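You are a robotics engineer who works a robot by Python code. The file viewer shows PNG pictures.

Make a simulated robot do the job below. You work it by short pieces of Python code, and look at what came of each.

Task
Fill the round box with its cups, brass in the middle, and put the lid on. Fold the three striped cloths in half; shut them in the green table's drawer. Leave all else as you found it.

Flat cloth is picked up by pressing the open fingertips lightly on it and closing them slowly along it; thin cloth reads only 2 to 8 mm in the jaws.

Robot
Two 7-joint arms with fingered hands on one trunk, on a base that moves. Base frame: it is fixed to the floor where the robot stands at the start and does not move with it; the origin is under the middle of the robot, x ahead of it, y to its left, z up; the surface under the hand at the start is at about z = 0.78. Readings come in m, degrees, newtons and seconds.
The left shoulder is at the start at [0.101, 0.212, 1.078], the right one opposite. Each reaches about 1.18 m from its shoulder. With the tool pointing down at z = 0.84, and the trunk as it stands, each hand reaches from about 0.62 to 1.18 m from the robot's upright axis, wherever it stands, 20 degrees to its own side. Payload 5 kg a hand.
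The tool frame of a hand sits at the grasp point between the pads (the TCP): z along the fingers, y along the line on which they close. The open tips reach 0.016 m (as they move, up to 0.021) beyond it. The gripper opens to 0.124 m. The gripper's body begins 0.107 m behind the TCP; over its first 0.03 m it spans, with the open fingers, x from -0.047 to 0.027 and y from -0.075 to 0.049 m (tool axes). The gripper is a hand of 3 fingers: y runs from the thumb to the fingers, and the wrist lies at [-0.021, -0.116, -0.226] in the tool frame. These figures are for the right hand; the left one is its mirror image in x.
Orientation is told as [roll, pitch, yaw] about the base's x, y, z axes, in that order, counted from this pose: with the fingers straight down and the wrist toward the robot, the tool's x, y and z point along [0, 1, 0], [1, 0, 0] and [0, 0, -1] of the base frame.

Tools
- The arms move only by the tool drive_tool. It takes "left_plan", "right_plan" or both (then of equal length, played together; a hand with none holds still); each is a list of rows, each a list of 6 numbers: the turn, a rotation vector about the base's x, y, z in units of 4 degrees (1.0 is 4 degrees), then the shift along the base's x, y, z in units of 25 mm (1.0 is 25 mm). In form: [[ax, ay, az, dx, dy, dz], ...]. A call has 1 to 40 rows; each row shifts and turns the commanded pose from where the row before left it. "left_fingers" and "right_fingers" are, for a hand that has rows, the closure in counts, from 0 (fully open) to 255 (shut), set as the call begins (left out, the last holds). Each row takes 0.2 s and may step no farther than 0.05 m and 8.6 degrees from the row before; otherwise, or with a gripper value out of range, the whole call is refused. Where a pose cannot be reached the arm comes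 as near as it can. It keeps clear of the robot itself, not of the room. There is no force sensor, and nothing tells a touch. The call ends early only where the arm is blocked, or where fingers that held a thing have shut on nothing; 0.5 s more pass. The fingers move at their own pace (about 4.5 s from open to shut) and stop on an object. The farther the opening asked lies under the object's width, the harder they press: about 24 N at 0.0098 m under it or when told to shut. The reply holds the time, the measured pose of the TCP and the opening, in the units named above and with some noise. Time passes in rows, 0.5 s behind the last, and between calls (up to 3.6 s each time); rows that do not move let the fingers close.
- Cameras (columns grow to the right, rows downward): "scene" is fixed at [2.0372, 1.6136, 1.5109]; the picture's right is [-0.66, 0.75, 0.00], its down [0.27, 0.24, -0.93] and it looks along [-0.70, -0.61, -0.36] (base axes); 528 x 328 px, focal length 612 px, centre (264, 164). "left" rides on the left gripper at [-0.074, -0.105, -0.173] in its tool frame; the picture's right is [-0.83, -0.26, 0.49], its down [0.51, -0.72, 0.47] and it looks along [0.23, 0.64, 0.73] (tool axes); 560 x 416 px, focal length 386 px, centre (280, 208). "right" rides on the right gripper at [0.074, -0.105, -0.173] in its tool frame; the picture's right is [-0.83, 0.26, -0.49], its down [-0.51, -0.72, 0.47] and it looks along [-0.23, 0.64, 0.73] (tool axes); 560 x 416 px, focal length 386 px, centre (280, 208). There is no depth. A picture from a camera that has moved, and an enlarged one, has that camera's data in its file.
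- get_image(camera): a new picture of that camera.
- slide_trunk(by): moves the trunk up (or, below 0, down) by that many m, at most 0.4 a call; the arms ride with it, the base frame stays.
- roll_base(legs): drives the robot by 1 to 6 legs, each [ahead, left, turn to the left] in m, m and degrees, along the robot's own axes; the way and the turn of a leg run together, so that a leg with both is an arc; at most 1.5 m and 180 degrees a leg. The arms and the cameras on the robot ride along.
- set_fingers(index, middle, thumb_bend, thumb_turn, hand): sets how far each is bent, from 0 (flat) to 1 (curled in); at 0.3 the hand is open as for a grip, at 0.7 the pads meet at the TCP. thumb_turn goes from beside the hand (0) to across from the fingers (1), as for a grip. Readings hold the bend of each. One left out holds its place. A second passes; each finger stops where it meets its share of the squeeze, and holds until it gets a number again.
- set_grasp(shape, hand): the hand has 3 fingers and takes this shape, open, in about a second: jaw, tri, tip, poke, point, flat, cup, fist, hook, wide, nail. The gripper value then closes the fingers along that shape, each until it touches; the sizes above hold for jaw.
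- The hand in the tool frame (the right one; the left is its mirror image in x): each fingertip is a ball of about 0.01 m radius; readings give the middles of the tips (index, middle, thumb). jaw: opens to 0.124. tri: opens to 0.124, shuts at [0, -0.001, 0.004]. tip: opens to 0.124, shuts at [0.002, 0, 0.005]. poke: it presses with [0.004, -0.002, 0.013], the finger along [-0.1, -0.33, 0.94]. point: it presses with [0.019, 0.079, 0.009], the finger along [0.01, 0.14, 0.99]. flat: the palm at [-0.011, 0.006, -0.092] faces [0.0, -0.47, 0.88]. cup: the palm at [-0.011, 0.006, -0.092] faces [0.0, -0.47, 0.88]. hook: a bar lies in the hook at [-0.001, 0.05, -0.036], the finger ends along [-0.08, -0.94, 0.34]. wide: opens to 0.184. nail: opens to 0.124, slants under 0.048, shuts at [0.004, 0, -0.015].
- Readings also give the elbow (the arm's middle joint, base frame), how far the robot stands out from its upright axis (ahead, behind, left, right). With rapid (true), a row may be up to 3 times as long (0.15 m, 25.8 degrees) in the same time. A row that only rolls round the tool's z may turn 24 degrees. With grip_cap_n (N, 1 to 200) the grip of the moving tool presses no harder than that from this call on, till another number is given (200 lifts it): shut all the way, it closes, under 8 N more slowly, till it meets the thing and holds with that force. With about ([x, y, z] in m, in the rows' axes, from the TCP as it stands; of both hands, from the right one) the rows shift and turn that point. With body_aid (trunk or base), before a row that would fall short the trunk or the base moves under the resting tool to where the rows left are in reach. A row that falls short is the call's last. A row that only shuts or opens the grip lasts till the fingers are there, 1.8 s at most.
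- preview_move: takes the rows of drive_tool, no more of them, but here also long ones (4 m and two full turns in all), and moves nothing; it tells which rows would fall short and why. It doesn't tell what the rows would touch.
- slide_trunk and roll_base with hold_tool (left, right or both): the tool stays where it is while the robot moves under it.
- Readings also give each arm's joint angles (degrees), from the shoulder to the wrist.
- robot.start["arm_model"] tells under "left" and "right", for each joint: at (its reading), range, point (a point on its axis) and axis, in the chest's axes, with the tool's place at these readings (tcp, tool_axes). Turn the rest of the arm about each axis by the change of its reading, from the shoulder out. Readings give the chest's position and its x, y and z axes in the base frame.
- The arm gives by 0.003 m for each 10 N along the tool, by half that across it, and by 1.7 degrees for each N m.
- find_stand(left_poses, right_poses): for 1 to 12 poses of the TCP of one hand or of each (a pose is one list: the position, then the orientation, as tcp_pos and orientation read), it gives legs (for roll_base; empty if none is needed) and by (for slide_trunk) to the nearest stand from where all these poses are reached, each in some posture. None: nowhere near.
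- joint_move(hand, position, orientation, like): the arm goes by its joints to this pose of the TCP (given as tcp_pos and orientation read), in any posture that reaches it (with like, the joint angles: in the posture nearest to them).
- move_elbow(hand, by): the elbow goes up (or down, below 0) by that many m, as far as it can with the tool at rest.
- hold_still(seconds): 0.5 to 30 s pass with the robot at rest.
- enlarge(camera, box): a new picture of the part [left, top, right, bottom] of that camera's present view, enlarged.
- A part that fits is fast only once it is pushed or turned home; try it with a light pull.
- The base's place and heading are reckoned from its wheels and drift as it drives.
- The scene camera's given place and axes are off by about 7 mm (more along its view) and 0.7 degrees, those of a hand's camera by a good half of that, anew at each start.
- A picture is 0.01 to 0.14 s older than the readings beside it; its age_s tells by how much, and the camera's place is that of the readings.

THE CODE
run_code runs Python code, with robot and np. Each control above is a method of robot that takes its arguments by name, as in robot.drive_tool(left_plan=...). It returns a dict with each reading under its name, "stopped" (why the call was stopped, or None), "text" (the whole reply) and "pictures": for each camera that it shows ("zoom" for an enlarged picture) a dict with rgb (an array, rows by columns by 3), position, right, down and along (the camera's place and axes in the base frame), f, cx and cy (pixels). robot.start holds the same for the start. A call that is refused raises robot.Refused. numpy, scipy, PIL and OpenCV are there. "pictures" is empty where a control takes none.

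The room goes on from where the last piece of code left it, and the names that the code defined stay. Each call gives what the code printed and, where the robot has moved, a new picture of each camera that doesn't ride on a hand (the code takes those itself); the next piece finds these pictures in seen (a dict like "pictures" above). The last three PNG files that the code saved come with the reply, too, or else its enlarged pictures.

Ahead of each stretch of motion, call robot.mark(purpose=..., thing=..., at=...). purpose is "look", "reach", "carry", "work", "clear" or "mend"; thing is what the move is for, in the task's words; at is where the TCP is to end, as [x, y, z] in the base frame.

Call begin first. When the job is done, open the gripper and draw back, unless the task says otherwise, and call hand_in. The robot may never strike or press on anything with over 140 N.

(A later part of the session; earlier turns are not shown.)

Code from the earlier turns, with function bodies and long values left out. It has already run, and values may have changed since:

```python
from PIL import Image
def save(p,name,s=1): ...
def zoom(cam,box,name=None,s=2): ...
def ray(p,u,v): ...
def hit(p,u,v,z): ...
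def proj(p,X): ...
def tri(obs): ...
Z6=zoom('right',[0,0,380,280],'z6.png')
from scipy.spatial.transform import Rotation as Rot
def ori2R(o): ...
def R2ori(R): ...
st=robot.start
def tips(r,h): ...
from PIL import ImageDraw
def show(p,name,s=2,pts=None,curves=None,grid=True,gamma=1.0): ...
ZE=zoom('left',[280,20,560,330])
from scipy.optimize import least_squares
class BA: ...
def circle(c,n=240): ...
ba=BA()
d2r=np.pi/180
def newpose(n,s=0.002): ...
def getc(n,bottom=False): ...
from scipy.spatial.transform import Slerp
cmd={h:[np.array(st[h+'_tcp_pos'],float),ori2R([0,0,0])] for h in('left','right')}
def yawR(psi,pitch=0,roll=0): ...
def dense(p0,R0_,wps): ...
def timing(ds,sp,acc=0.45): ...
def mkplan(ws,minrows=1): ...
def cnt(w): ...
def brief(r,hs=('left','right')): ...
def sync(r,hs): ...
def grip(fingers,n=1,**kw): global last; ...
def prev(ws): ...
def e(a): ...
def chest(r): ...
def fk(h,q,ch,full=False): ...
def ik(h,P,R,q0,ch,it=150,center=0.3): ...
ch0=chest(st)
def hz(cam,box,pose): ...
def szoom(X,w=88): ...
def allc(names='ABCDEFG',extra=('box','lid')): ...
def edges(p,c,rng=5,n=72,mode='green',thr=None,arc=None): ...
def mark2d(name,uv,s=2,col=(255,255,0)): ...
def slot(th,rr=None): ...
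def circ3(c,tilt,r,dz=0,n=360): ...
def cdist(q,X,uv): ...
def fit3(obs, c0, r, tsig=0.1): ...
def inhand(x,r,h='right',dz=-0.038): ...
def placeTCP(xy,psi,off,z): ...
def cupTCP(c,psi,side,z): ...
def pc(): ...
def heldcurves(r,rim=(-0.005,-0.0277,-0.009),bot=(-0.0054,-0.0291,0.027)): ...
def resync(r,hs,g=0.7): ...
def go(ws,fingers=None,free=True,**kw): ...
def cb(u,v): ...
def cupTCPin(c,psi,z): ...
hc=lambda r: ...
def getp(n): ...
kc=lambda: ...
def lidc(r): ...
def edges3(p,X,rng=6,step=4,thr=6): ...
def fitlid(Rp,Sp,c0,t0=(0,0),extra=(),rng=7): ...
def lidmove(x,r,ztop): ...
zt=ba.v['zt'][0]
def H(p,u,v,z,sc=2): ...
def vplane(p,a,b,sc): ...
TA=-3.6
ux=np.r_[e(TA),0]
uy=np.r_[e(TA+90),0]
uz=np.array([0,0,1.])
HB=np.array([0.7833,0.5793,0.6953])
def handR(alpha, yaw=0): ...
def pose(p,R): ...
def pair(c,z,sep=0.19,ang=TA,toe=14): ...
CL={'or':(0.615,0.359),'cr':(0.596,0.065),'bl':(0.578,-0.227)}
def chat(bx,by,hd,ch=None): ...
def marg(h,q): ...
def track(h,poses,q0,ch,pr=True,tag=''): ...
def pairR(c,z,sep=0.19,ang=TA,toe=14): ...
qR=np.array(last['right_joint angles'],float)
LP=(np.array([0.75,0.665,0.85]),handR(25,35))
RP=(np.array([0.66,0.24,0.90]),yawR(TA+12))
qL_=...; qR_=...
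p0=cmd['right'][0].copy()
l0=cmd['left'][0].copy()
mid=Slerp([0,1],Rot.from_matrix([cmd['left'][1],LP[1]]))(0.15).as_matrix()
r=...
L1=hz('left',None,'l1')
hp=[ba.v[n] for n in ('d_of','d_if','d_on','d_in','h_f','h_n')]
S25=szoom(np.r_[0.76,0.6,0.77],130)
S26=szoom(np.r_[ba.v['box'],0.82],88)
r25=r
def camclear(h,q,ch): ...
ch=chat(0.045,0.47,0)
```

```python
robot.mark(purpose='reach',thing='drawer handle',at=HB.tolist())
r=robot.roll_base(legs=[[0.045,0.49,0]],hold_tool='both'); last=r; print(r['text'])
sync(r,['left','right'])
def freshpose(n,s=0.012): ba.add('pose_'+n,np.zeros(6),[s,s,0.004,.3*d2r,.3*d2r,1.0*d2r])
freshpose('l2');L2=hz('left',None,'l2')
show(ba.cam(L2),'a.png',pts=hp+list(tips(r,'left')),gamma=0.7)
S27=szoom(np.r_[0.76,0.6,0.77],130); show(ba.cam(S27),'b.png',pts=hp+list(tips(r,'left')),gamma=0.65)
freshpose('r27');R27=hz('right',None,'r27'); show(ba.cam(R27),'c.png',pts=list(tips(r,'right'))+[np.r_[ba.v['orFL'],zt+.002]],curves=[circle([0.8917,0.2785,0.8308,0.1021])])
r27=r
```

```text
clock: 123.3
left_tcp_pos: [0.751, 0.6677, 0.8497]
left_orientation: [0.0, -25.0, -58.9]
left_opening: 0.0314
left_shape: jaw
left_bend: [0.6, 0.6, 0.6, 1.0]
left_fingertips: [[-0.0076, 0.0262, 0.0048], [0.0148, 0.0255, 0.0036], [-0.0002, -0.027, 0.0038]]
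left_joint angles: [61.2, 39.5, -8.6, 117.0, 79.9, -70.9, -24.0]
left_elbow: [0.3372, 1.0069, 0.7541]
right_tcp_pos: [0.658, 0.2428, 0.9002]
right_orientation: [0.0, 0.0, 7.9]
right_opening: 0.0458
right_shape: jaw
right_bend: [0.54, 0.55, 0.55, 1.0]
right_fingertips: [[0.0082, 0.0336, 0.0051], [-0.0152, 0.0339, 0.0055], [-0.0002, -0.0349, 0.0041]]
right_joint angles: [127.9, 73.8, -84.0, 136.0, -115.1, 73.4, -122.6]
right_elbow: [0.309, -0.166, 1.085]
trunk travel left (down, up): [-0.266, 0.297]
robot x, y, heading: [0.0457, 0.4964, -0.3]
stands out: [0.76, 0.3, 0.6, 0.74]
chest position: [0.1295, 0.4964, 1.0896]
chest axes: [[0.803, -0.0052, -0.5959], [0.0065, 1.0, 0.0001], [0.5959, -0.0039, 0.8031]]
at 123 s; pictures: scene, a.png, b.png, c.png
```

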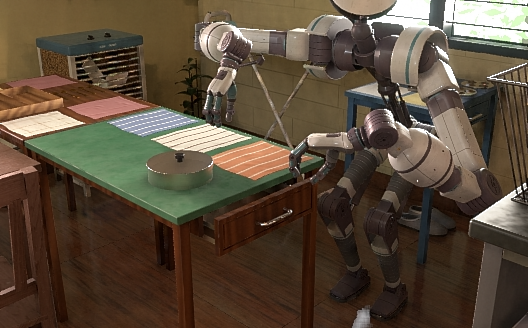

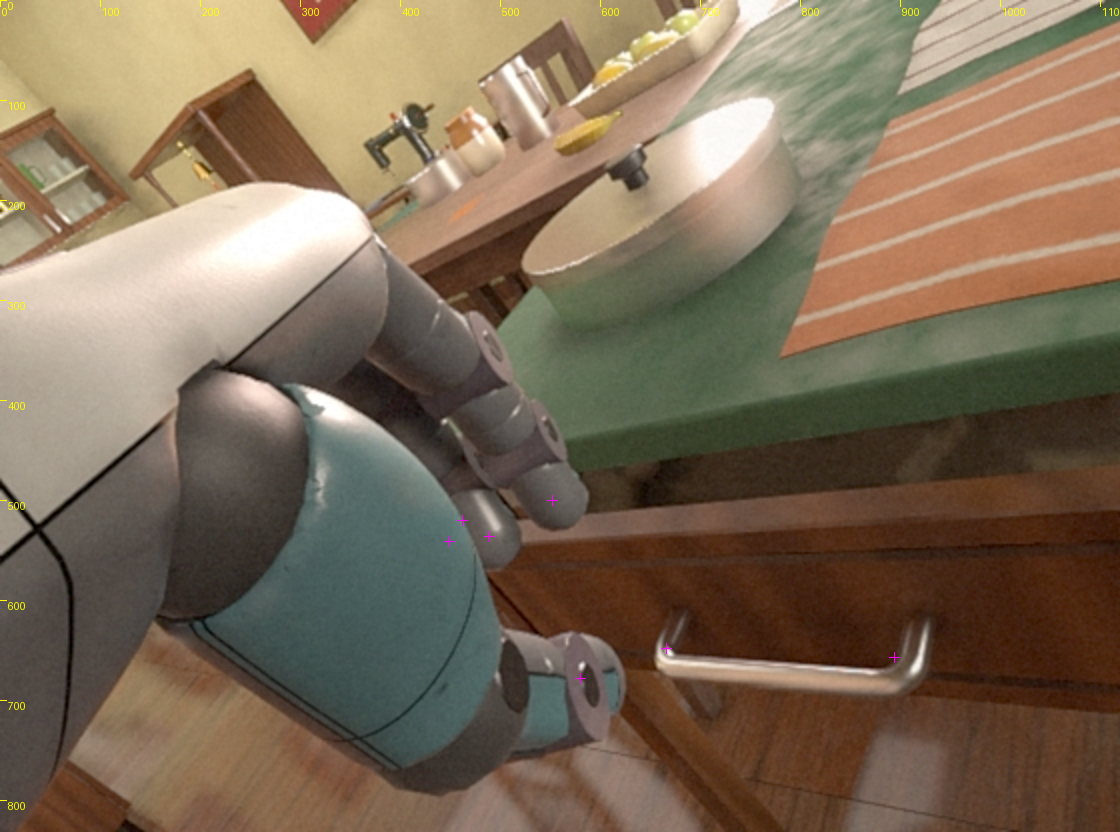

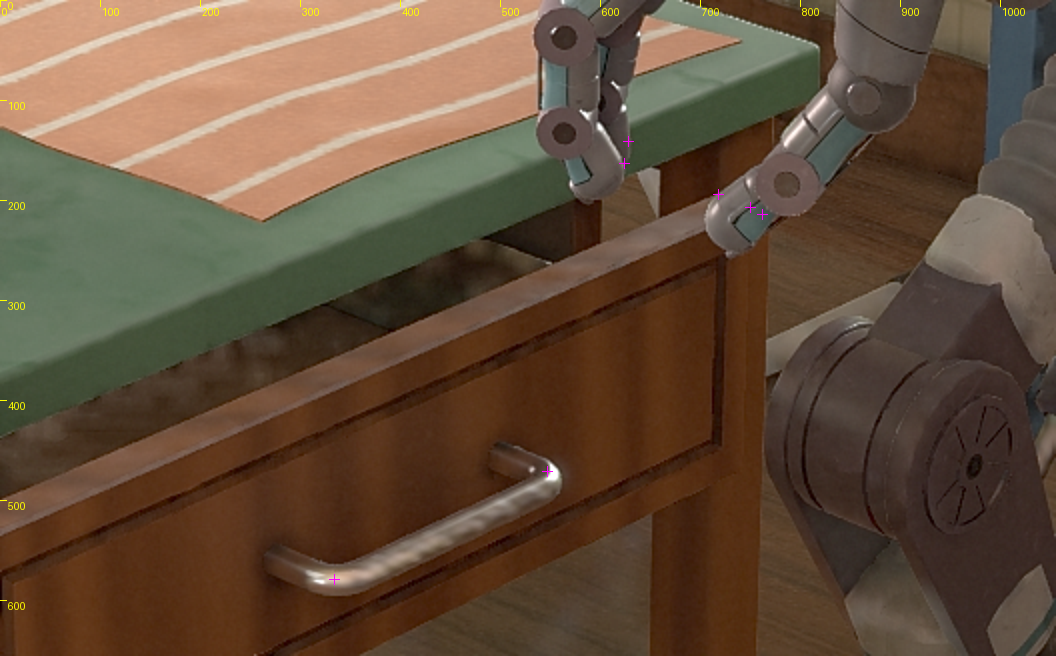

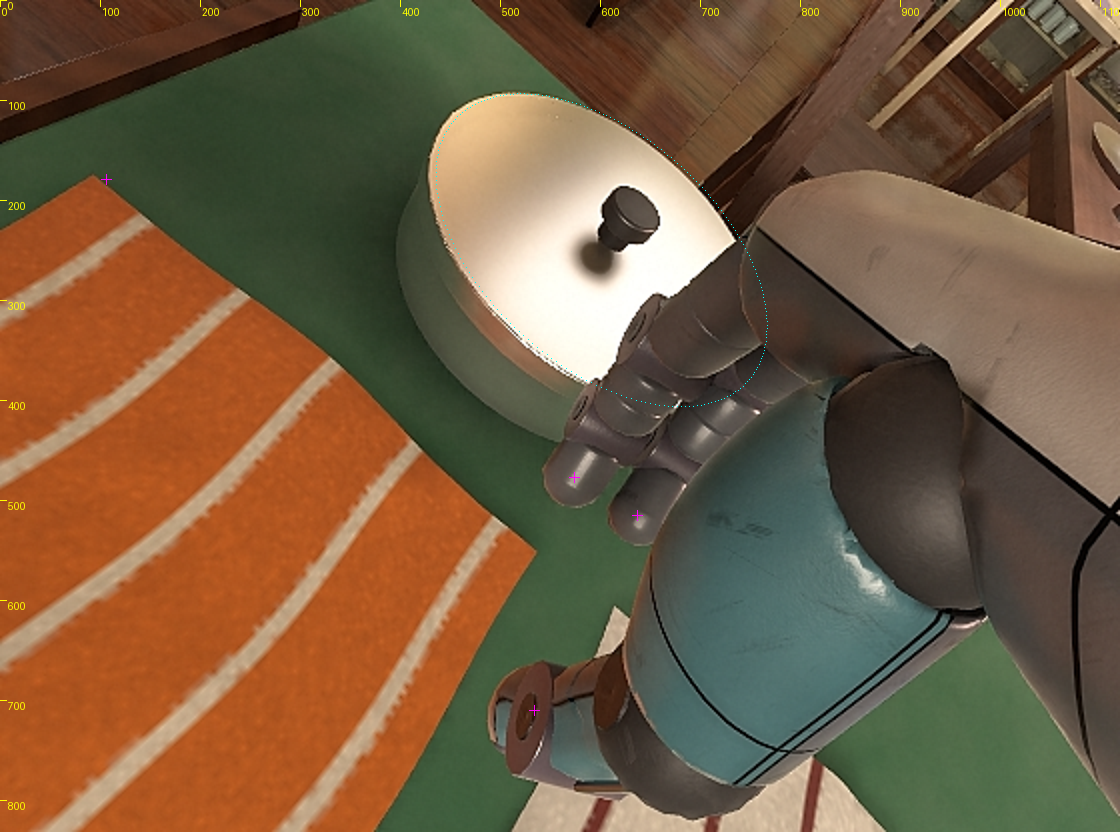

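```python
_cam=BA.cam
def cam2(s,p,v=None):
    v=v or s.v; q=_cam(s,p,v)
    if p.get('pose') is not None and 'tcp' in p:
        e_=v['pose_'+p['pose']]; rel=q['position']-e_[:3]-p['tcp']; q['position']=p['tcp']+e_[:3]+Rot.from_rotvec(e_[3:]).apply(rel)
    return q
BA.cam=cam2
_hz=hz
def hz(cam,box,pose):
    p=_hz(cam,box,pose)
    if cam!='scene': p['tcp']=np.array(last[cam+'_tcp_pos'])
    return p
L2['tcp']=np.array(r27['left_tcp_pos']); R27['tcp']=np.array(r27['right_tcp_pos'])
old_obs=list(ba.obs)
ba.obs=[o for o in ba.obs if o[0].split('@')[0] in ('d_of','d_if','d_on','d_in','h_f','h_n','orFL','ors1','ors2','ltip','ltipown')]
LID=(0.8917,0.2785,0.8308,0.1021)
ba.pt('h_f',L2,664,660,sig=2.5); ba.pt('h_n',L2,905,682,sig=2.5); ba.pt('orFL',L2,780,357); ba.pt('ors1',L2,797,320); ba.pt('ors2',L2,816,268)
ba.add('orFR',[0.7396,0.2206],[0.003]*2); ba.add('crFL',[0.7407,0.1757],[0.003]*2)
ba.pt('orFR',L2,891,121,sig=1.5); ba.pt('crFL',L2,897,95,sig=1.5)
ba.circ('lidL2',lambda v:LID,L2,np.array([(522,262),(560,208),(700,116),(755,98),(776,112),(730,175),(640,238),(560,274)])/2,sig=1)
for X,uv in zip(tips(r27,'left')[[1,2]],[(598,173),(735,224)]): ba.known('ltip2',X,S27,*uv,sig=1.5,pose='l2')
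for X,uv in zip(tips(r27,'left')[[0,1]],[(555,498),(487,537)]): ba.known('ltipown2',X,L2,*uv,sig=1.5,own=True)
ba.pt('orFL',R27,94,176); ba.pt('ors1',R27,143,217); ba.pt('ors2',R27,242,291); ba.pt('orFR',R27,537,551); ba.pt('crFL',R27,614,606)
ba.pt('orFR',Z6,244,664); ba.pt('crFL',Z6,413,747)
uv=edges(R27,LID,rng=7); ba.circ('lidR27',lambda v:LID,R27,uv,sig=0.5*np.sqrt(len(uv)/6)); print(len(uv))
fr=['d_of','d_if','d_on','d_in','h_f','h_n','orFL','ors1','ors2','orFR','crFL','cam_left','pose_l0','pose_l2','pose_r27']
ba.solve(free=fr,verbose=True)
for n in fr: print(n,ba.v[n],ba.sd[n])
```

```text
19
ltip 2 rms 0.15
ltip 2 rms 1.03
ltip 2 rms 0.30
ltipown 2 rms 0.46
ltipown 2 rms 0.15
d_of@scene 2 rms 0.07
d_of@left 2 rms 0.10
d_if@scene 2 rms 0.13
d_if@left 2 rms 0.17
d_on@scene 2 rms 0.05
d_on@left 2 rms 0.03
d_in@scene 2 rms 0.43
d_in@left 2 rms 0.29
h_f@scene 2 rms 0.26
h_f@left 2 rms 0.40
h_n@scene 2 rms 0.73
h_n@left 2 rms 0.42
orFL@scene 2 rms 0.08
orFL@left 2 rms 0.39
ors1@scene 2 rms 1.08
ors1@left 2 rms 0.60
ors2@scene 2 rms 1.12
ors2@left 2 rms 0.61
h_f@left 2 rms 0.12
h_n@left 2 rms 0.73
orFL@left 2 rms 0.54
ors1@left 2 rms 0.76
ors2@left 2 rms 0.43
orFR@left 2 rms 0.20
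crFL@left 2 rms 0.24
lidL2 8 rms 1.88
ltip2 2 rms 0.44
ltip2 2 rms 0.42
ltipown2 2 rms 0.82
ltipown2 2 rms 0.58
orFL@right 2 rms 0.92
ors1@right 2 rms 1.40
ors2@right 2 rms 0.94
orFR@right 2 rms 0.56
crFL@right 2 rms 0.62
orFR@right 2 rms 0.36
crFL@right 2 rms 0.38
lidR27 19 rms 0.37
d_of [0.9889 0.5382 0.7516] [0.0016 0.0015 0.0011]
d_if [0.9888 0.5207 0.752 ] [0.0015 0.0015 0.0011]
d_on [0.5718 0.5622 0.7491] [0.0013 0.0011 0.0012]
d_in [0.5712 0.5462 0.7501] [0.0012 0.0011 0.0012]
h_f [0.8408 0.5762 0.6941] [0.0023 0.002  0.0021]
h_n [0.7247 0.5837 0.6949] [0.002  0.002  0.0023]
orFL [0.7605 0.472 ] [0.001  0.0008]
ors1 [0.7583 0.444 ] [0.001  0.0008]
ors2 [0.7582 0.3935] [0.0009 0.0009]
orFR [0.7399 0.2208] [0.0005 0.0004]
crFL [0.7409 0.1759] [0.0005 0.0005]
cam_left [ 0.0006 -0.0015  0.0024 -0.0012  0.0018 -0.0024] [0.0012 0.0011 0.002  0.0039 0.0045 0.004 ]
pose_l0 [ 0.0016 -0.002  -0.007  -0.0005  0.002   0.0005] [0.0014 0.0011 0.001  0.003  0.003  0.0031]
pose_l2 [ 0.004  -0.0086 -0.0041 -0.0015  0.0006 -0.0063] [0.0016 0.0013 0.001  0.0038 0.0045 0.0064]
pose_r27 [ 0.0031 -0.0048 -0.0003 -0.0018 -0.0025  0.0095] [0.0012 0.0014 0.0014 0.0049 0.0041 0.0055]
at 123 s; pictures: none, as the robot has not moved
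```

```python
HB=np.array([0.783,0.5815,0.6945]); oL=ba.v['pose_l2'][:3].copy(); oR=ba.v['pose_r27'][:3].copy()
r=robot.move_elbow(hand='left',by=0.16); last=r; print(r['left_joint angles'],r['left_elbow'],r['stopped'],r['stands out']); sync(r,['left'])
RH=handR(60,8); TH=HB-oL-RH[:,2]*0.002+RH[:,0]*(-0.003)
track('left',[(TH-RH[:,2]*0.04,RH),(TH,RH),(TH+uy*0.15,RH),(TH+uy*0.3,RH)],r['left_joint angles'],chest(r))
rp=prev({'left':[(TH-RH[:,2]*0.04,RH),(TH,RH),(TH+uy*0.15,RH),(TH+uy*0.3,RH)]})
```

```text
[77.0, 62.3, -38.6, 117.0, 93.4, -44.4, -22.1] [0.328, 1.1201, 0.9099] None [0.76, 0.3, 0.72, 0.74]
   left [0.77 0.63 0.72] [ 57  24  -8  83 121 -80 -80] e0.000 0 m35:j6 elbow [0.34 0.9  0.68]
   left [0.78 0.59 0.7 ] [ 57  20  -8  82 117 -80 -81] e0.000 0 m35:j6 elbow [0.34 0.87 0.67]
   left [0.79 0.74 0.7 ] [ 60  27  -1  71 123 -92 -84] e0.000 0 m22:j6 elbow [0.35 0.92 0.7 ]
   left [0.79 0.89 0.7 ] [  69   34   -1   50  126 -106  -90] e0.000 0 m9:j6 elbow [0.39 0.98 0.76]
every row is in reach
left fingertips at the last pose, as now bent (base frame): [[0.788, 0.873, 0.72], [0.811, 0.876, 0.719], [0.794, 0.901, 0.674]]
at 125 s; pictures: scene
```

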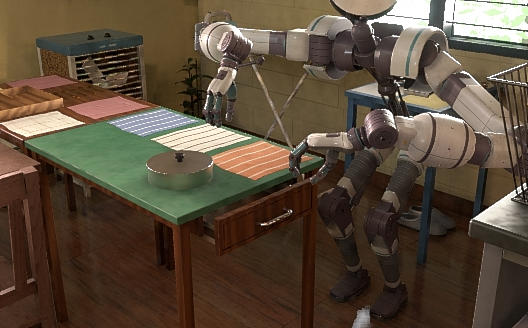

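```python
r=go({'left':[(TH-RH[:,2]*0.075+uz*0.01,RH,0.03,0.15),(TH-RH[:,2]*0.03,None,0,0.08)]},{'left':cnt(0.026)})
print(r['left_elbow'],r['stands out'],camclear('left',r['left_joint angles'],chest(r)))
freshpose('l3'); ba.v['pose_l3']=ba.v['pose_l2'].copy()
L3=hz('left',None,'l3'); hp=[ba.v[n] for n in ('d_of','d_if','d_on','d_in','h_f','h_n')]
show(ba.cam(L3),'a.png',pts=hp+list(tips(r,'left')+oL),gamma=0.7)
S28=szoom(HB+[0,0.02,0.01],88); show(ba.cam(S28),'b.png',pts=hp+list(tips(r,'left')+oL),gamma=0.65)
r28=r
```

```text
left pos [0.7742, 0.6174, 0.715] ori [0.5, -60.1, -86.2] open 0.0278 err [ 0.4 -0.1  0.4] q [60.8, 34.5, -23.9, 82.6, 135.9, -70.1, -88.6]
t 128.3 stopped None
[0.344, 0.966, 0.7239] [0.77, 0.3, 0.56, 0.74] (0.074, 0.081)
at 128 s; pictures: scene, a.png, b.png
```

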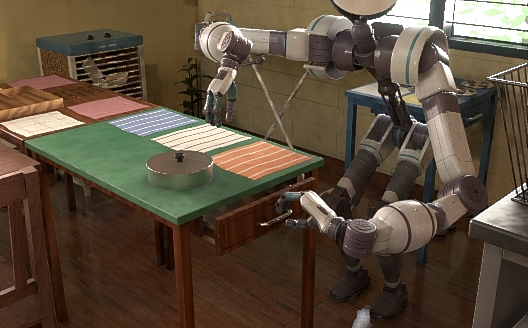

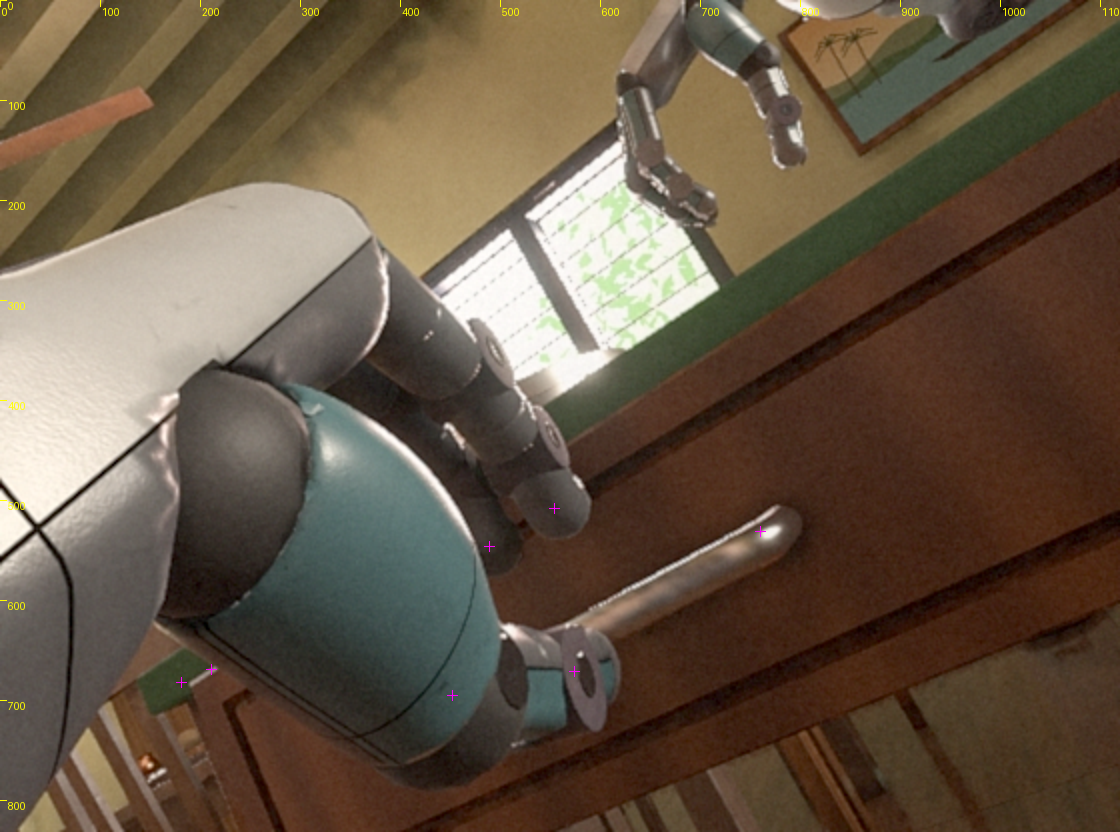

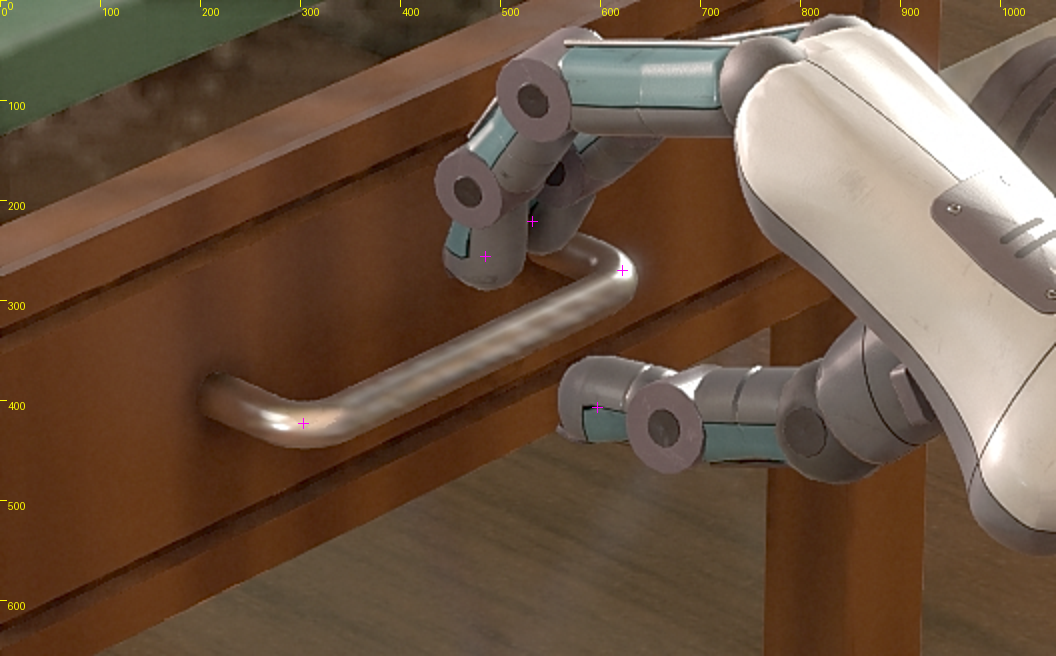

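```python
r=go({'left':[(TH,None,0,0.04)]},free=False)
r=grip({'left':255},grip_cap_n=24)
robot.mark(purpose='work',thing='drawer',at=(TH+uy*0.27).tolist())
r=go({'left':[(TH+uy*0.19,None,0,0.09)]},free=False); print(r['left_fingertips'],r['left_elbow'])
S29=szoom(HB+[0,0.05,0.02],170); show(ba.cam(S29),'b.png',pts=list(np.array(hp)+uy*0.19),gamma=0.55)
```

```text
left pos [0.776, 0.5911, 0.6996] ori [0.6, -60.0, -86.2] open 0.0278 err [ 0.2 -0.5 -0. ] q [61.1, 32.7, -25.6, 81.9, 135.0, -68.7, -89.9]
t 129.5 stopped None
left pos [0.7756, 0.5906, 0.6993] ori [0.7, -60.0, -86.3] open 0.0076 err [-0.2 -1.  -0.3] q [61.0, 32.7, -25.6, 82.0, 135.0, -68.6, -89.9]
t 131.4 stopped None
 tips [[-0.008, 0.0075, 0.0041], [0.0149, 0.0113, 0.0037], [0.0003, -0.0169, 0.0029]]
left pos [0.7872, 0.7785, 0.7003] ori [0.8, -60.2, -86.5] open 0.0062 err [-0.6 -2.8  0.7] q [63.9, 40.1, -20.1, 66.7, 141.5, -86.6, -94.0]
t 134.2 stopped None
!! left off by [-0.0006 -0.0028  0.0007] ["left joints allow a turn about the tool's z of: [80.0, -90.0]"]
[[-0.0087, 0.0088, 0.0052], [0.0168, 0.0109, 0.0048], [0.0003, -0.0169, 0.0029]] [0.3501, 1.0051, 0.761]
at 134 s; pictures: scene, b.png
```

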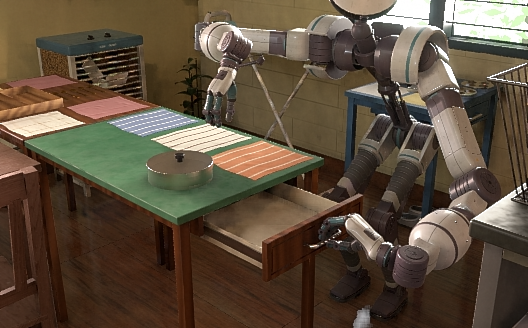

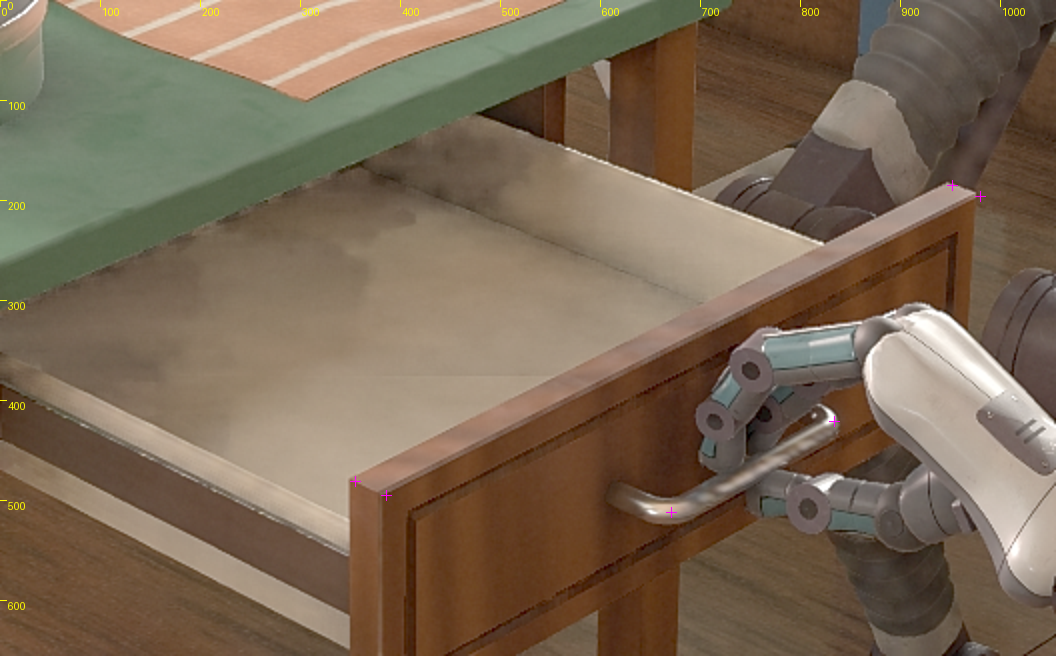

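```python
s_now=0.19
for s_ in (0.205,0.225,0.25,0.275,0.295):
    r=go({'left':[(TH+uy*s_,None,0,0.05)]},free=False); s_now=s_
    lag=(cmd['left'][0]-np.array(r['left_tcp_pos']))@uy; print('lag',lag,r['left_opening'])
    if lag>0.0055 or r['stopped'] or r['left_opening']<0.003: break
S30=szoom(HB+[0,0.1,0.02],190); show(ba.cam(S30),'b.png',pts=list(np.array(hp)+uy*s_now),gamma=0.55)
```

```text
left pos [0.7882, 0.7934, 0.7003] ori [0.8, -60.2, -86.5] open 0.0062 err [-0.5 -2.8  0.7] q [64.5, 40.3, -19.7, 64.9, 141.5, -88.4, -94.2]
t 135.0 stopped None
!! left off by [-0.0005 -0.0028  0.0007] ["left joints allow a turn about the tool's z of: [80.0, -90.0]"]
lag 0.0028584822365477084 0.0062
left pos [0.7894, 0.8127, 0.7005] ori [0.7, -60.2, -86.5] open 0.0062 err [-0.6 -3.5  0.9] q [65.3, 40.6, -19.2, 62.4, 141.5, -90.7, -94.4]
t 136.0 stopped None
!! left off by [-0.0006 -0.0035  0.0009] ["left joints allow a turn about the tool's z of: [80.0, -100.0]"]
lag 0.0035212177544468714 0.0062
left pos [0.7911, 0.838, 0.7002] ori [0.9, -60.2, -86.6] open 0.0062 err [-0.4 -3.1  0.6] q [66.9, 41.6, -19.9, 58.9, 142.4, -93.3, -95.5]
t 136.9 stopped None
!! left off by [-0.0004 -0.0031  0.0006] ["left joints allow a turn about the tool's z of: [70.0, -280.0]"]
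lag 0.003164397642011784 0.0062
left pos [0.7932, 0.8661, 0.7003] ori [0.5, -60.0, -86.1] open 0.0012 err [0.1 0.  0.7] q [68.7, 41.8, -19.5, 54.5, 142.0, -96.7, -96.0]
t 138.0 stopped None
lag -1.2013517834218443e-05 0.0012
at 138 s; pictures: scene, b.png
```

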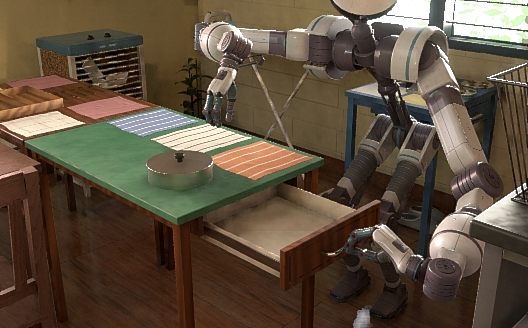

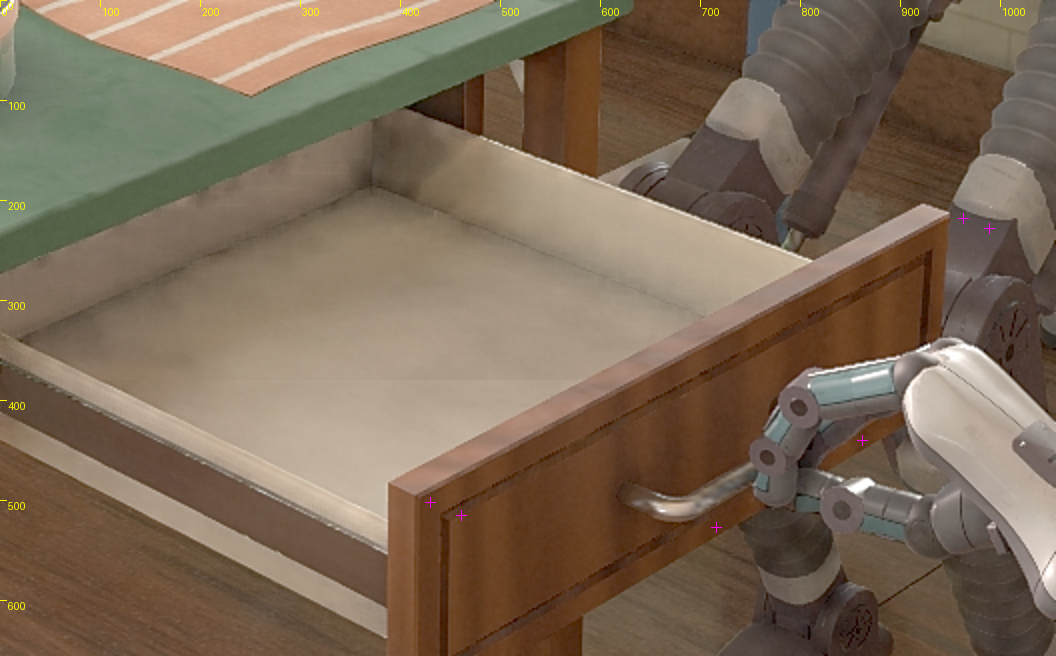

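```python
O=np.array([0.4702,0.5206,0])   # near left corner of the table top
for n,u,v,z in [('if',388,484,0.752),('of',415,495,0.7516),('in',922,204,0.750),('on',949,214,0.749)]:
    X=H(S30,u,v,z); print(n,X,(X-O)@ux,(X-O)@uy, X-ba.v['d_'+n])
for n in ('d_if','d_in','d_of','d_on'): print(n,(ba.v[n]-O)@ux,(ba.v[n]-O)@uy)
print('table edge',[( (H(S30,u,v,zt)-O)@uy).round(4) for u,v in [(0,228),(300,110),(560,12)]], (ba.v['tFL']-O)@uy,(ba.v['tFL']-O)@ux)
def W(a,b,z): return O+a*ux+b*uy+z*uz
def lres(p,A,B,uv):
    P=proj(ba.cam(p),np.array([A,B])); d=P[1]-P[0]; n=np.array([d[1],-d[0]])/np.linalg.norm(d); return (np.array(uv)/2-P[0])@n
def f(x):
    a,b,zw,zf,yb,yf,t=x
    return np.concatenate([lres(S30,W(a,0,zf),W(a,.2,zf),[(372,186),(705,316)]),lres(S30,W(a,0,zw),W(a,.2,zw),[(470,135),(800,260)]),
      lres(S30,W(a,yb,zf),W(b,yb,zf),[(372,186),(25,338)]),lres(S30,W(a,yb,zf),W(a,yb,zw),[(372,186),(372,122)]),
      lres(S30,W(b,0,zw),W(b,.2,zw),[(5,333),(388,520)]),
      proj(ba.cam(ZE),W(b,yf,zf))-np.array([546,172])/2, lres(ZE,W(b,0,zw),W(b,.03,zw),[(500,108),(542,82)]),
      lres(ZE,W(a,0,zw),W(a,.03,zw),[(805,637),(875,603)]), lres(ZE,W(a,yf,zw),W(b,yf,zw),[(500,108),(803,637)]),[(t-0.01)*100]])
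s_=least_squares(f,[0.13,0.49,0.71,0.65,-0.05,0.02,0.01]); print(s_.x,np.round(s_.fun,1))
DR=s_.x
a,b,zw,zf,yb,yf,t=DR
ln=lambda A,B:np.linspace(A,B,60)
show(ba.cam(S30),'b.png',curves=[ln(W(a,yb,z),W(a,yf+.25,z)) for z in (zw,zf)]+[ln(W(b,yb,z),W(b,yf+.25,z)) for z in (zw,zf)]+[ln(W(a,yb,zf),W(b,yb,zf)),ln(W(0,0,zt),W(.6,0,zt))],gamma=0.55)
```

```text
if [1.006  0.7703 0.752 ] 0.519046395935492 0.2828650940719499 [ 0.0172  0.2496 -0.    ]
of [1.0052 0.7854 0.7516] 0.5173538289231431 0.2978295337723158 [0.0164 0.2472 0.    ]
in [0.5869 0.7948 0.75  ] 0.09923148992083113 0.28093847342377687 [ 0.0157  0.2486 -0.0001]
on [0.5866 0.8112 0.749 ] 0.09793223298057832 0.29729160759841256 [ 0.0148  0.2489 -0.0001]
d_if 0.5175736377353927 0.03270874361411249
d_in 0.09915601926428827 0.03185241539204569
d_of 0.5165581496525236 0.05008425435897314
d_on 0.09878350425091877 0.047935513754106034
table edge [np.float64(-0.0045), np.float64(-0.0005), np.float64(0.0079)] -0.0027591019321297075 0.6170653083582979
[ 0.1292  0.4871  0.7087  0.6523 -0.0924  0.0239  0.01  ] [-0.5  0.5  0.6 -0.   0.3  0.4  0.2  0.4  0.5 -0.4 -1.9  1.8  0.1  0.5
  0.7 -0.7  2.7 -0.2  0. ]
at 138 s; pictures: b.png
```

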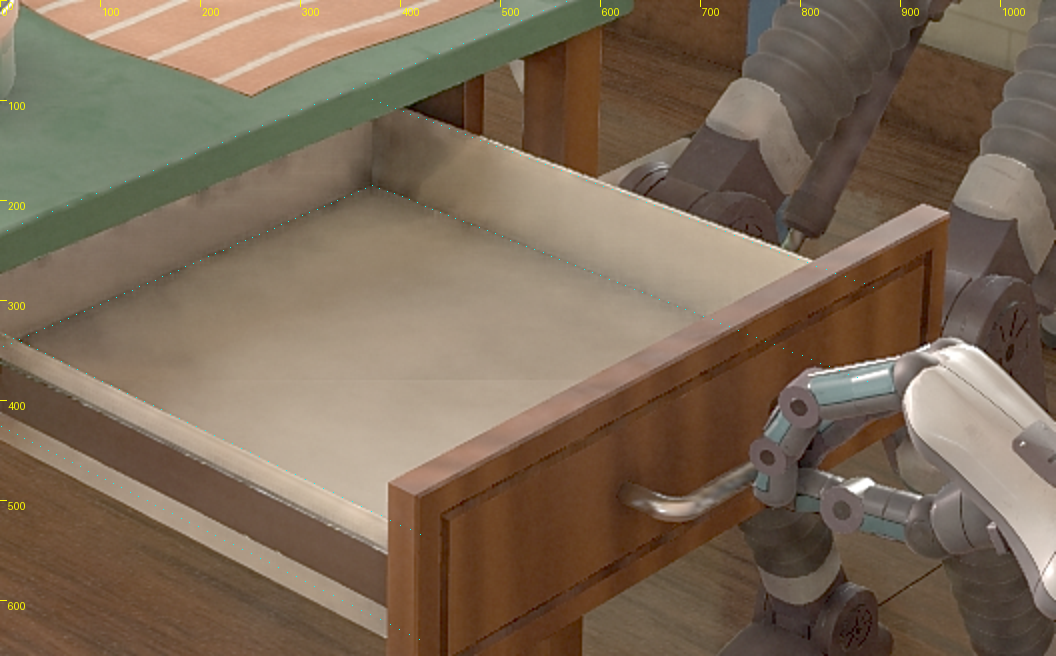

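```python
import cv2
def topview(p,a0,a1,b0,b1,z,res=0.0005):
    # picture: columns = -b (left to right as the robot sees it), rows = -a
    A=np.arange(a1,a0,-res); B=np.arange(b1,b0,-res); BB,AA=np.meshgrid(B,A)
    X=O+AA[...,None]*ux+BB[...,None]*uy+z*uz; uv=proj(ba.cam(p),X.reshape(-1,3)).reshape(X.shape[0],X.shape[1],2)
    return cv2.remap(np.asarray(p['rgb']).astype('uint8'),(uv[...,0]-.5).astype('float32'),(uv[...,1]-.5).astype('float32'),cv2.INTER_CUBIC)
def showtop(p,name,a0,a1,b0,b1,z,res=0.0005,pts=(),gamma=0.75):
    im=topview(p,a0,a1,b0,b1,z,res); im=Image.fromarray((255*(im/255.)**gamma).astype('uint8')); d=ImageDraw.Draw(im)
    for a_ in np.arange(np.ceil(a0/0.05)*0.05,a1,0.05): y=(a1-a_)/res; d.line([0,y,12,y],fill=(255,255,0)); d.text((14,y-5),'%.2f'%a_,fill=(255,255,0))
    for b_ in np.arange(np.ceil(b0/0.05)*0.05,b1,0.05): x=(b1-b_)/res; d.line([x,0,x,12],fill=(255,255,0)); d.text((x-12,14),'%.2f'%b_,fill=(255,255,0))
    for a_,b_ in pts:
        x,y=(b1-b_)/res,(a1-a_)/res; d.line([x-6,y,x+6,y],fill=(255,0,255),width=2); d.line([x,y-6,x,y+6],fill=(255,0,255),width=2)
    im.save(name)
def AB(X): X=np.r_[X[:2],0]-O; return np.array([X@ux,X@uy])
So=szoom(np.r_[CL['or'],0.78],112); Sc=szoom(np.r_[CL['cr'],0.78],104); Sb=szoom(np.r_[CL['bl'],0.78],96)
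showtop(So,'a.png',-0.02,0.34,-0.33,0.03,zt+0.002); showtop(Sc,'b.png',-0.02,0.34,-0.62,-0.26,zt+0.002); showtop(Sb,'c.png',-0.02,0.34,-0.92,-0.56,zt+0.002)
```

```text
at 138 s; pictures: a.png, b.png, c.png
```

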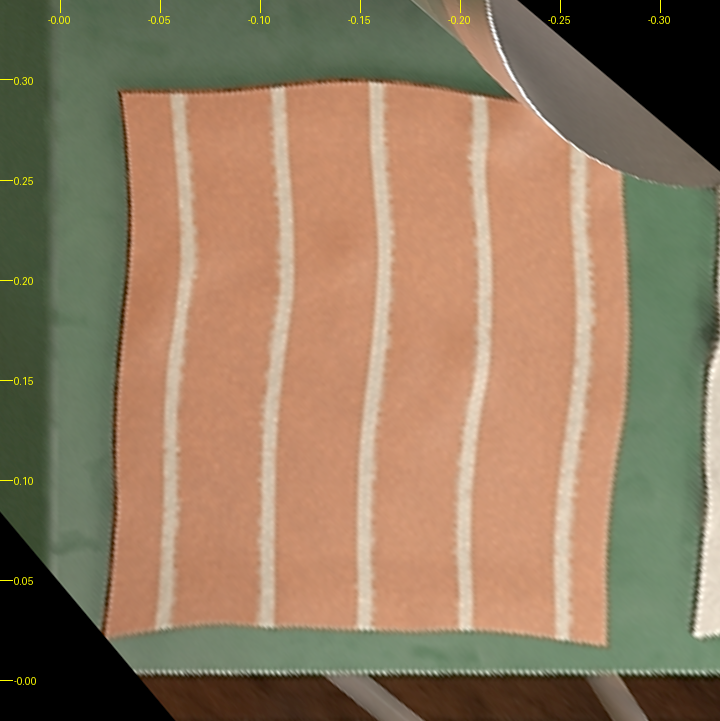

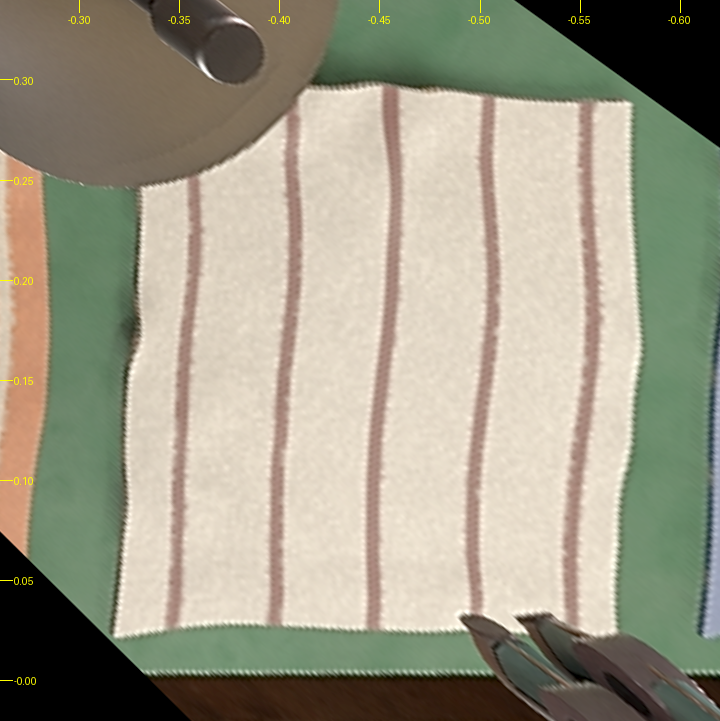

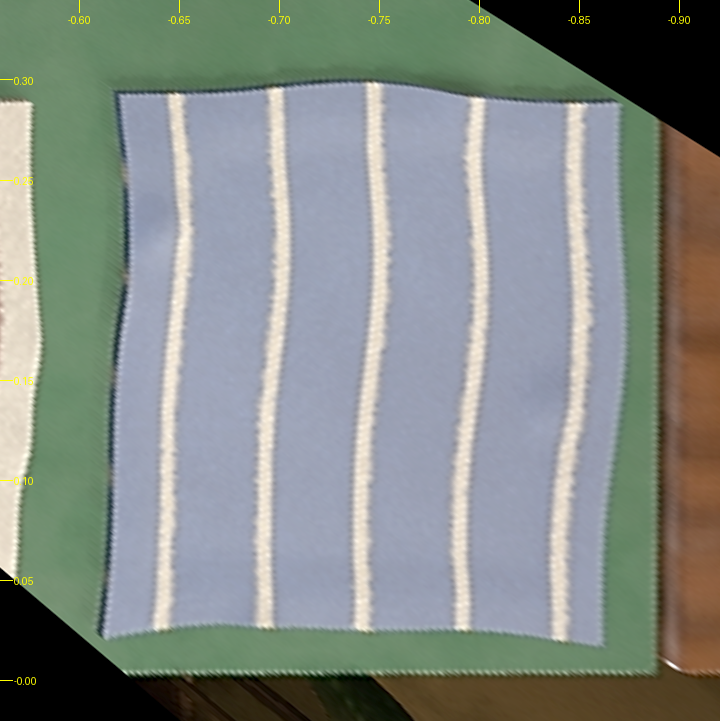

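```python
TOE=13
def hR(h,pitch=0,toe=None,roll=0):
    toe=TOE if toe is None else toe
    R=yawR(TA+(toe if h=='right' else -toe))
    return Rot.from_rotvec(ux*roll*d2r).as_matrix()@Rot.from_rotvec(uy*pitch*d2r).as_matrix()@R
print(hR('right',25)[:,2])
PIN={'or':{'left':(0.159,-0.068),'right':(0.155,-0.246)},'cr':{'left':(0.1595,-0.364),'right':(0.157,-0.542)},'bl':{'left':(0.159,-0.656),'right':(0.155,-0.835)}}
off={'left':oL.copy(),'right':oR.copy()}
def T_(h,a,b,z): return W(a,b,z)-off[h]
resync(last,['left','right'],1)
l0=cmd['left'][0]; RL=cmd['left'][1]
def sl(R1,R2,t): return Slerp([0,1],Rot.from_matrix([R1,R2]))(t).as_matrix()
seq={}
for h,bd in (('left',0.229),('right',0.051)):
    a_,b_=PIN['or'][h]
    seq[h]=[(T_(h,a_,b_,0.83),hR(h)),(T_(h,a_,b_,0.792),hR(h)),(T_(h,a_,b_,0.945),hR(h)),(T_(h,0.25,bd,0.945),hR(h)),(T_(h,0.25,bd,0.79),hR(h)),(T_(h,0.40,bd,0.678),hR(h,25))]
seq['left']=[(l0+uy*0.0+uz*0.13,sl(RL,hR('left'),0.3))]+seq['left']; seq['right']=[(cmd['right'][0],None)]+seq['right']
rp=prev(seq)
track('left',seq['left'],last['left_joint angles'],chest(last)); track('right',seq['right'][1:],last['right_joint angles'],chest(last))
```

```text
[-0.4218  0.0265 -0.9063]
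every row is in reach
left fingertips at the last pose, as now bent (base frame): [[0.882, 0.722, 0.675], [0.887, 0.745, 0.675], [0.875, 0.734, 0.684]]
right fingertips at the last pose, as now bent (base frame): [[0.897, 0.565, 0.66], [0.9, 0.543, 0.658], [0.836, 0.546, 0.689]]
   left [0.79 0.87 0.83] [ 58  47   0  87 119 -74 -58] e0.000 0 m40:j6 elbow [0.3  1.06 0.79]
   left [0.62 0.45 0.83] [  85   22  -52  135   32 -113   56] e0.000 0 m2:j6 elbow [0.5  0.86 0.79]
   left [0.62 0.45 0.8 ] [  92   29  -64  134   35 -103   65] e0.000 0 m9:j4 elbow [0.51 0.91 0.84]
   left [0.62 0.45 0.95] [ 119   31  -68  133   60 -101   76] e0.000 0 m10:j4 elbow [0.57 0.92 1.04]
   left [0.73 0.74 0.95] [113  66 -61 124  71 -78  40] e0.000 0 m19:j4 elbow [0.37 1.13 1.04]
   left [0.73 0.74 0.79] [100  68 -67 125  56 -65  43] e0.000 0 m19:j4 elbow [0.34 1.14 1.  ]
   left [0.88 0.73 0.68] [105  43 -72  80  75 -76  20] e0.000 0 m39:j6 elbow [0.5  1.01 0.95]
   right [0.61 0.27 0.83] [ 114   74  -80  144 -127   73 -116] e0.000 0 m0:j4 elbow [ 0.3  -0.17  1.05]
   right [0.61 0.27 0.79] [ 108   74  -81  143 -133   71 -115] e0.000 0 m0:j4 elbow [ 0.3  -0.17  1.03]
   right [0.61 0.27 0.95] [ 122   73  -69  142 -109   82 -120] e0.000 0 m1:j4 elbow [ 0.32 -0.16  1.08]
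   right [0.72 0.56 0.95] [ 132   29  -83  119 -118   89 -101] e0.000 0 m25:j4 elbow [0.58 0.08 1.12]
   right [0.72 0.56 0.79] [ 124   29  -96  120 -132   81  -94] e0.000 0 m24:j4 elbow [0.58 0.08 1.06]
   right [0.87 0.55 0.68] [ 118   19  -94   76 -103   69 -128] e0.000 0 m42:j2 elbow [0.6  0.16 1.  ]
at 138 s; pictures: scene
```

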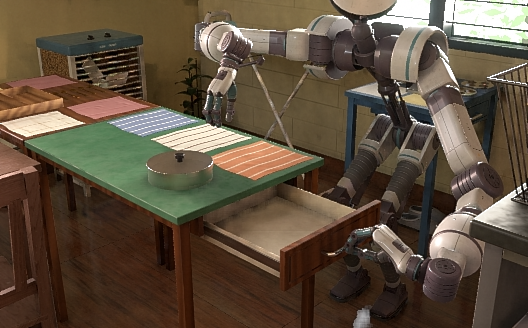

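```python
robot.mark(purpose='clear',thing='drawer handle',at=(cmd['left'][0]+[0,0,0.09]).tolist())
r=robot.slide_trunk(by=0.09,hold_tool='right'); last=r; print(r['text']); sync(r,['left','right'])
l0=cmd['left'][0]; RL=cmd['left'][1]
seq['left'][0]=(l0-uy*0.06+uz*0.09,sl(RL,hR('left'),0.3)); seq['right'][0]=(cmd['right'][0],None)
rp=prev(seq)
track('left',seq['left'],last['left_joint angles'],chest(last)); track('right',seq['right'][1:],last['right_joint angles'],chest(last))
```

```text
clock: 138.6
left_tcp_pos: [0.7931, 0.8662, 0.7005]
left_orientation: [0.5, -60.0, -86.1]
left_opening: 0.0
left_shape: jaw
left_bend: [0.71, 0.71, 0.71, 1.0]
left_fingertips: [[-0.0077, 0.0066, 0.0048], [0.0152, 0.0031, 0.0034], [-0.0001, -0.007, 0.0025]]
left_joint angles: [68.7, 41.8, -19.5, 54.6, 142.0, -96.7, -95.9]
left_elbow: [0.371, 1.017, 0.787]
right_tcp_pos: [0.658, 0.243, 0.9002]
right_orientation: [0.0, 0.0, 7.9]
right_opening: 0.0458
right_shape: jaw
right_bend: [0.54, 0.55, 0.55, 1.0]
right_fingertips: [[0.0082, 0.0336, 0.0051], [-0.0152, 0.0339, 0.0055], [-0.0002, -0.0349, 0.0041]]
right_joint angles: [127.9, 73.8, -84.0, 136.0, -115.1, 73.4, -122.6]
right_elbow: [0.309, -0.1661, 1.0852]
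trunk travel left (down, up): [-0.266, 0.297]
robot x, y, heading: [0.0456, 0.4965, -0.3]
stands out: [0.79, 0.3, 0.69, 0.74]
chest position: [0.1293, 0.4966, 1.0896]
chest axes: [[0.803, -0.0052, -0.5959], [0.0065, 1.0, 0.0], [0.5959, -0.0039, 0.803]]
stopped: the held thing left the tool; the commanded pose is now the measured one
every row is in reach
left fingertips at the last pose, as now bent (base frame): [[0.881, 0.724, 0.675], [0.885, 0.747, 0.675], [0.873, 0.735, 0.683]]
right fingertips at the last pose, as now bent (base frame): [[0.897, 0.565, 0.66], [0.9, 0.543, 0.658], [0.837, 0.546, 0.689]]
   left [0.79 0.81 0.79] [ 55  44  -3  92 116 -68 -58] e0.000 0 m46:j6 elbow [0.29 1.04 0.76]
   left [0.62 0.45 0.83] [  84   21  -51  135   31 -114   54] e0.000 0 m1:j6 elbow [0.5  0.85 0.79]
   left [0.62 0.45 0.8 ] [  91   29  -63  134   34 -104   64] e0.000 0 m9:j4 elbow [0.51 0.91 0.84]
   left [0.62 0.45 0.95] [ 119   31  -68  133   60 -102   76] e0.000 0 m10:j4 elbow [0.57 0.92 1.03]
   left [0.73 0.74 0.95] [112  66 -60 124  71 -79  40] e0.000 0 m19:j4 elbow [0.37 1.13 1.04]
   left [0.73 0.74 0.79] [ 99  68 -66 125  56 -66  43] e0.000 0 m19:j4 elbow [0.34 1.14 0.99]
   left [0.88 0.73 0.68] [104  43 -72  80  75 -76  20] e0.000 0 m39:j6 elbow [0.5  1.01 0.95]
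   right [0.61 0.27 0.83] [ 114   74  -80  144 -127   73 -116] e0.000 0 m0:j4 elbow [ 0.3  -0.17  1.05]
   right [0.61 0.27 0.79] [ 108   74  -81  143 -133   71 -115] e0.000 0 m0:j4 elbow [ 0.3  -0.17  1.03]
   right [0.61 0.27 0.95] [ 122   73  -69  142 -109   82 -120] e0.000 0 m1:j4 elbow [ 0.31 -0.16  1.08]
   right [0.72 0.56 0.95] [ 132   29  -83  119 -118   89 -101] e0.000 0 m24:j4 elbow [0.58 0.08 1.12]
   right [0.72 0.56 0.79] [ 124   29  -96  120 -132   81  -94] e0.000 0 m24:j4 elbow [0.58 0.08 1.06]
   right [0.87 0.55 0.68] [ 118   19  -94   76 -103   69 -128] e0.000 0 m42:j2 elbow [0.6  0.16 1.  ]
at 139 s; pictures: scene
```

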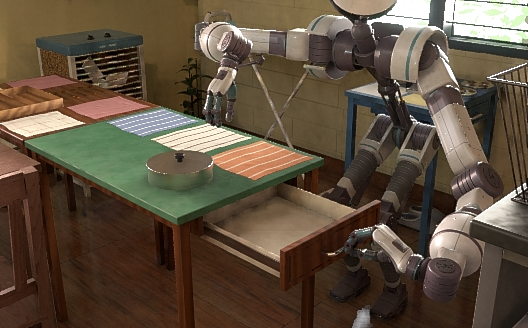

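```python
r=robot.slide_trunk(by=0.09,hold_tool='right'); last=r; sync(r,['left','right'])
for k in ('left_tcp_pos','left_orientation','right_tcp_pos','chest position','chest axes','stands out','trunk travel left (down, up)','stopped'): print(k,r[k])
l0=cmd['left'][0]; RL=cmd['left'][1]
seq['left'][0]=(l0-uy*0.06+uz*0.09,sl(RL,hR('left'),0.3)); seq['right'][0]=(cmd['right'][0],None)
rp=prev(seq)
track('left',seq['left'],last['left_joint angles'],chest(last)); track('right',seq['right'][1:],last['right_joint angles'],chest(last))
```

```text
left_tcp_pos [0.7936, 0.866, 0.7891]
left_orientation [0.4, -60.0, -86.0]
right_tcp_pos [0.658, 0.243, 0.8997]
chest position [0.1135, 0.4967, 1.1735]
chest axes [[0.8457, -0.0054, -0.5336], [0.0064, 1.0, 0.0], [0.5336, -0.0034, 0.8457]]
stands out [0.8, 0.28, 0.68, 0.74]
trunk travel left (down, up) [-0.356, 0.207]
stopped None
every row is in reach
left fingertips at the last pose, as now bent (base frame): [[0.877, 0.722, 0.679], [0.884, 0.747, 0.677], [0.875, 0.736, 0.685]]
right fingertips at the last pose, as now bent (base frame): [[0.897, 0.565, 0.661], [0.9, 0.543, 0.659], [0.837, 0.546, 0.689]]
   left [0.79 0.81 0.88] [ 54  34   6  90 105 -78 -55] e0.000 0 m36:j6 elbow [0.31 0.98 0.81]
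   left [0.62 0.45 0.83] [  61   14  -42  131   13 -109   36] e0.000 0 m6:j6 elbow [0.38 0.8  0.76]
   left [0.62 0.45 0.8 ] [  61   20  -48  130   14 -102   42] e0.000 0 m12:j6 elbow [0.38 0.84 0.77]
   left [0.62 0.45 0.95] [  95   28  -60  133   43 -106   66] e0.000 0 m8:j6 elbow [0.53 0.9  0.97]
   left [0.73 0.74 0.95] [ 89  63 -48 123  61 -78  37] e0.000 0 m20:j4 elbow [0.35 1.12 1.05]
   left [0.73 0.74 0.79] [ 77  63 -55 120  48 -64  39] e0.000 0 m23:j4 elbow [0.32 1.12 1.  ]
   left [0.88 0.73 0.68] [ 90  37 -63  72  66 -75  14] e0.000 0 m40:j6 elbow [0.48 0.97 0.96]
   right [0.61 0.27 0.83] [ 102   72  -85  140 -139   67 -114] e0.000 0 m4:j4 elbow [ 0.29 -0.16  1.1 ]
   right [0.61 0.27 0.79] [  96   72  -85  138 -144   65 -113] e0.000 0 m5:j4 elbow [ 0.29 -0.16  1.08]
   right [0.61 0.27 0.95] [ 110   73  -76  142 -122   75 -119] e0.000 0 m2:j4 elbow [ 0.3  -0.16  1.14]
   right [0.72 0.56 0.95] [ 120   29  -87  118 -127   86 -100] e0.000 0 m25:j4 elbow [0.56 0.08 1.15]
   right [0.72 0.56 0.79] [ 113   28  -99  115 -140   76  -94] e0.000 0 m23:j5 elbow [0.56 0.09 1.09]
   right [0.87 0.55 0.68] [ 108   16  -97   68 -105   63 -132] e0.000 0 m39:j2 elbow [0.58 0.18 1.05]
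at 141 s; pictures: scene
```

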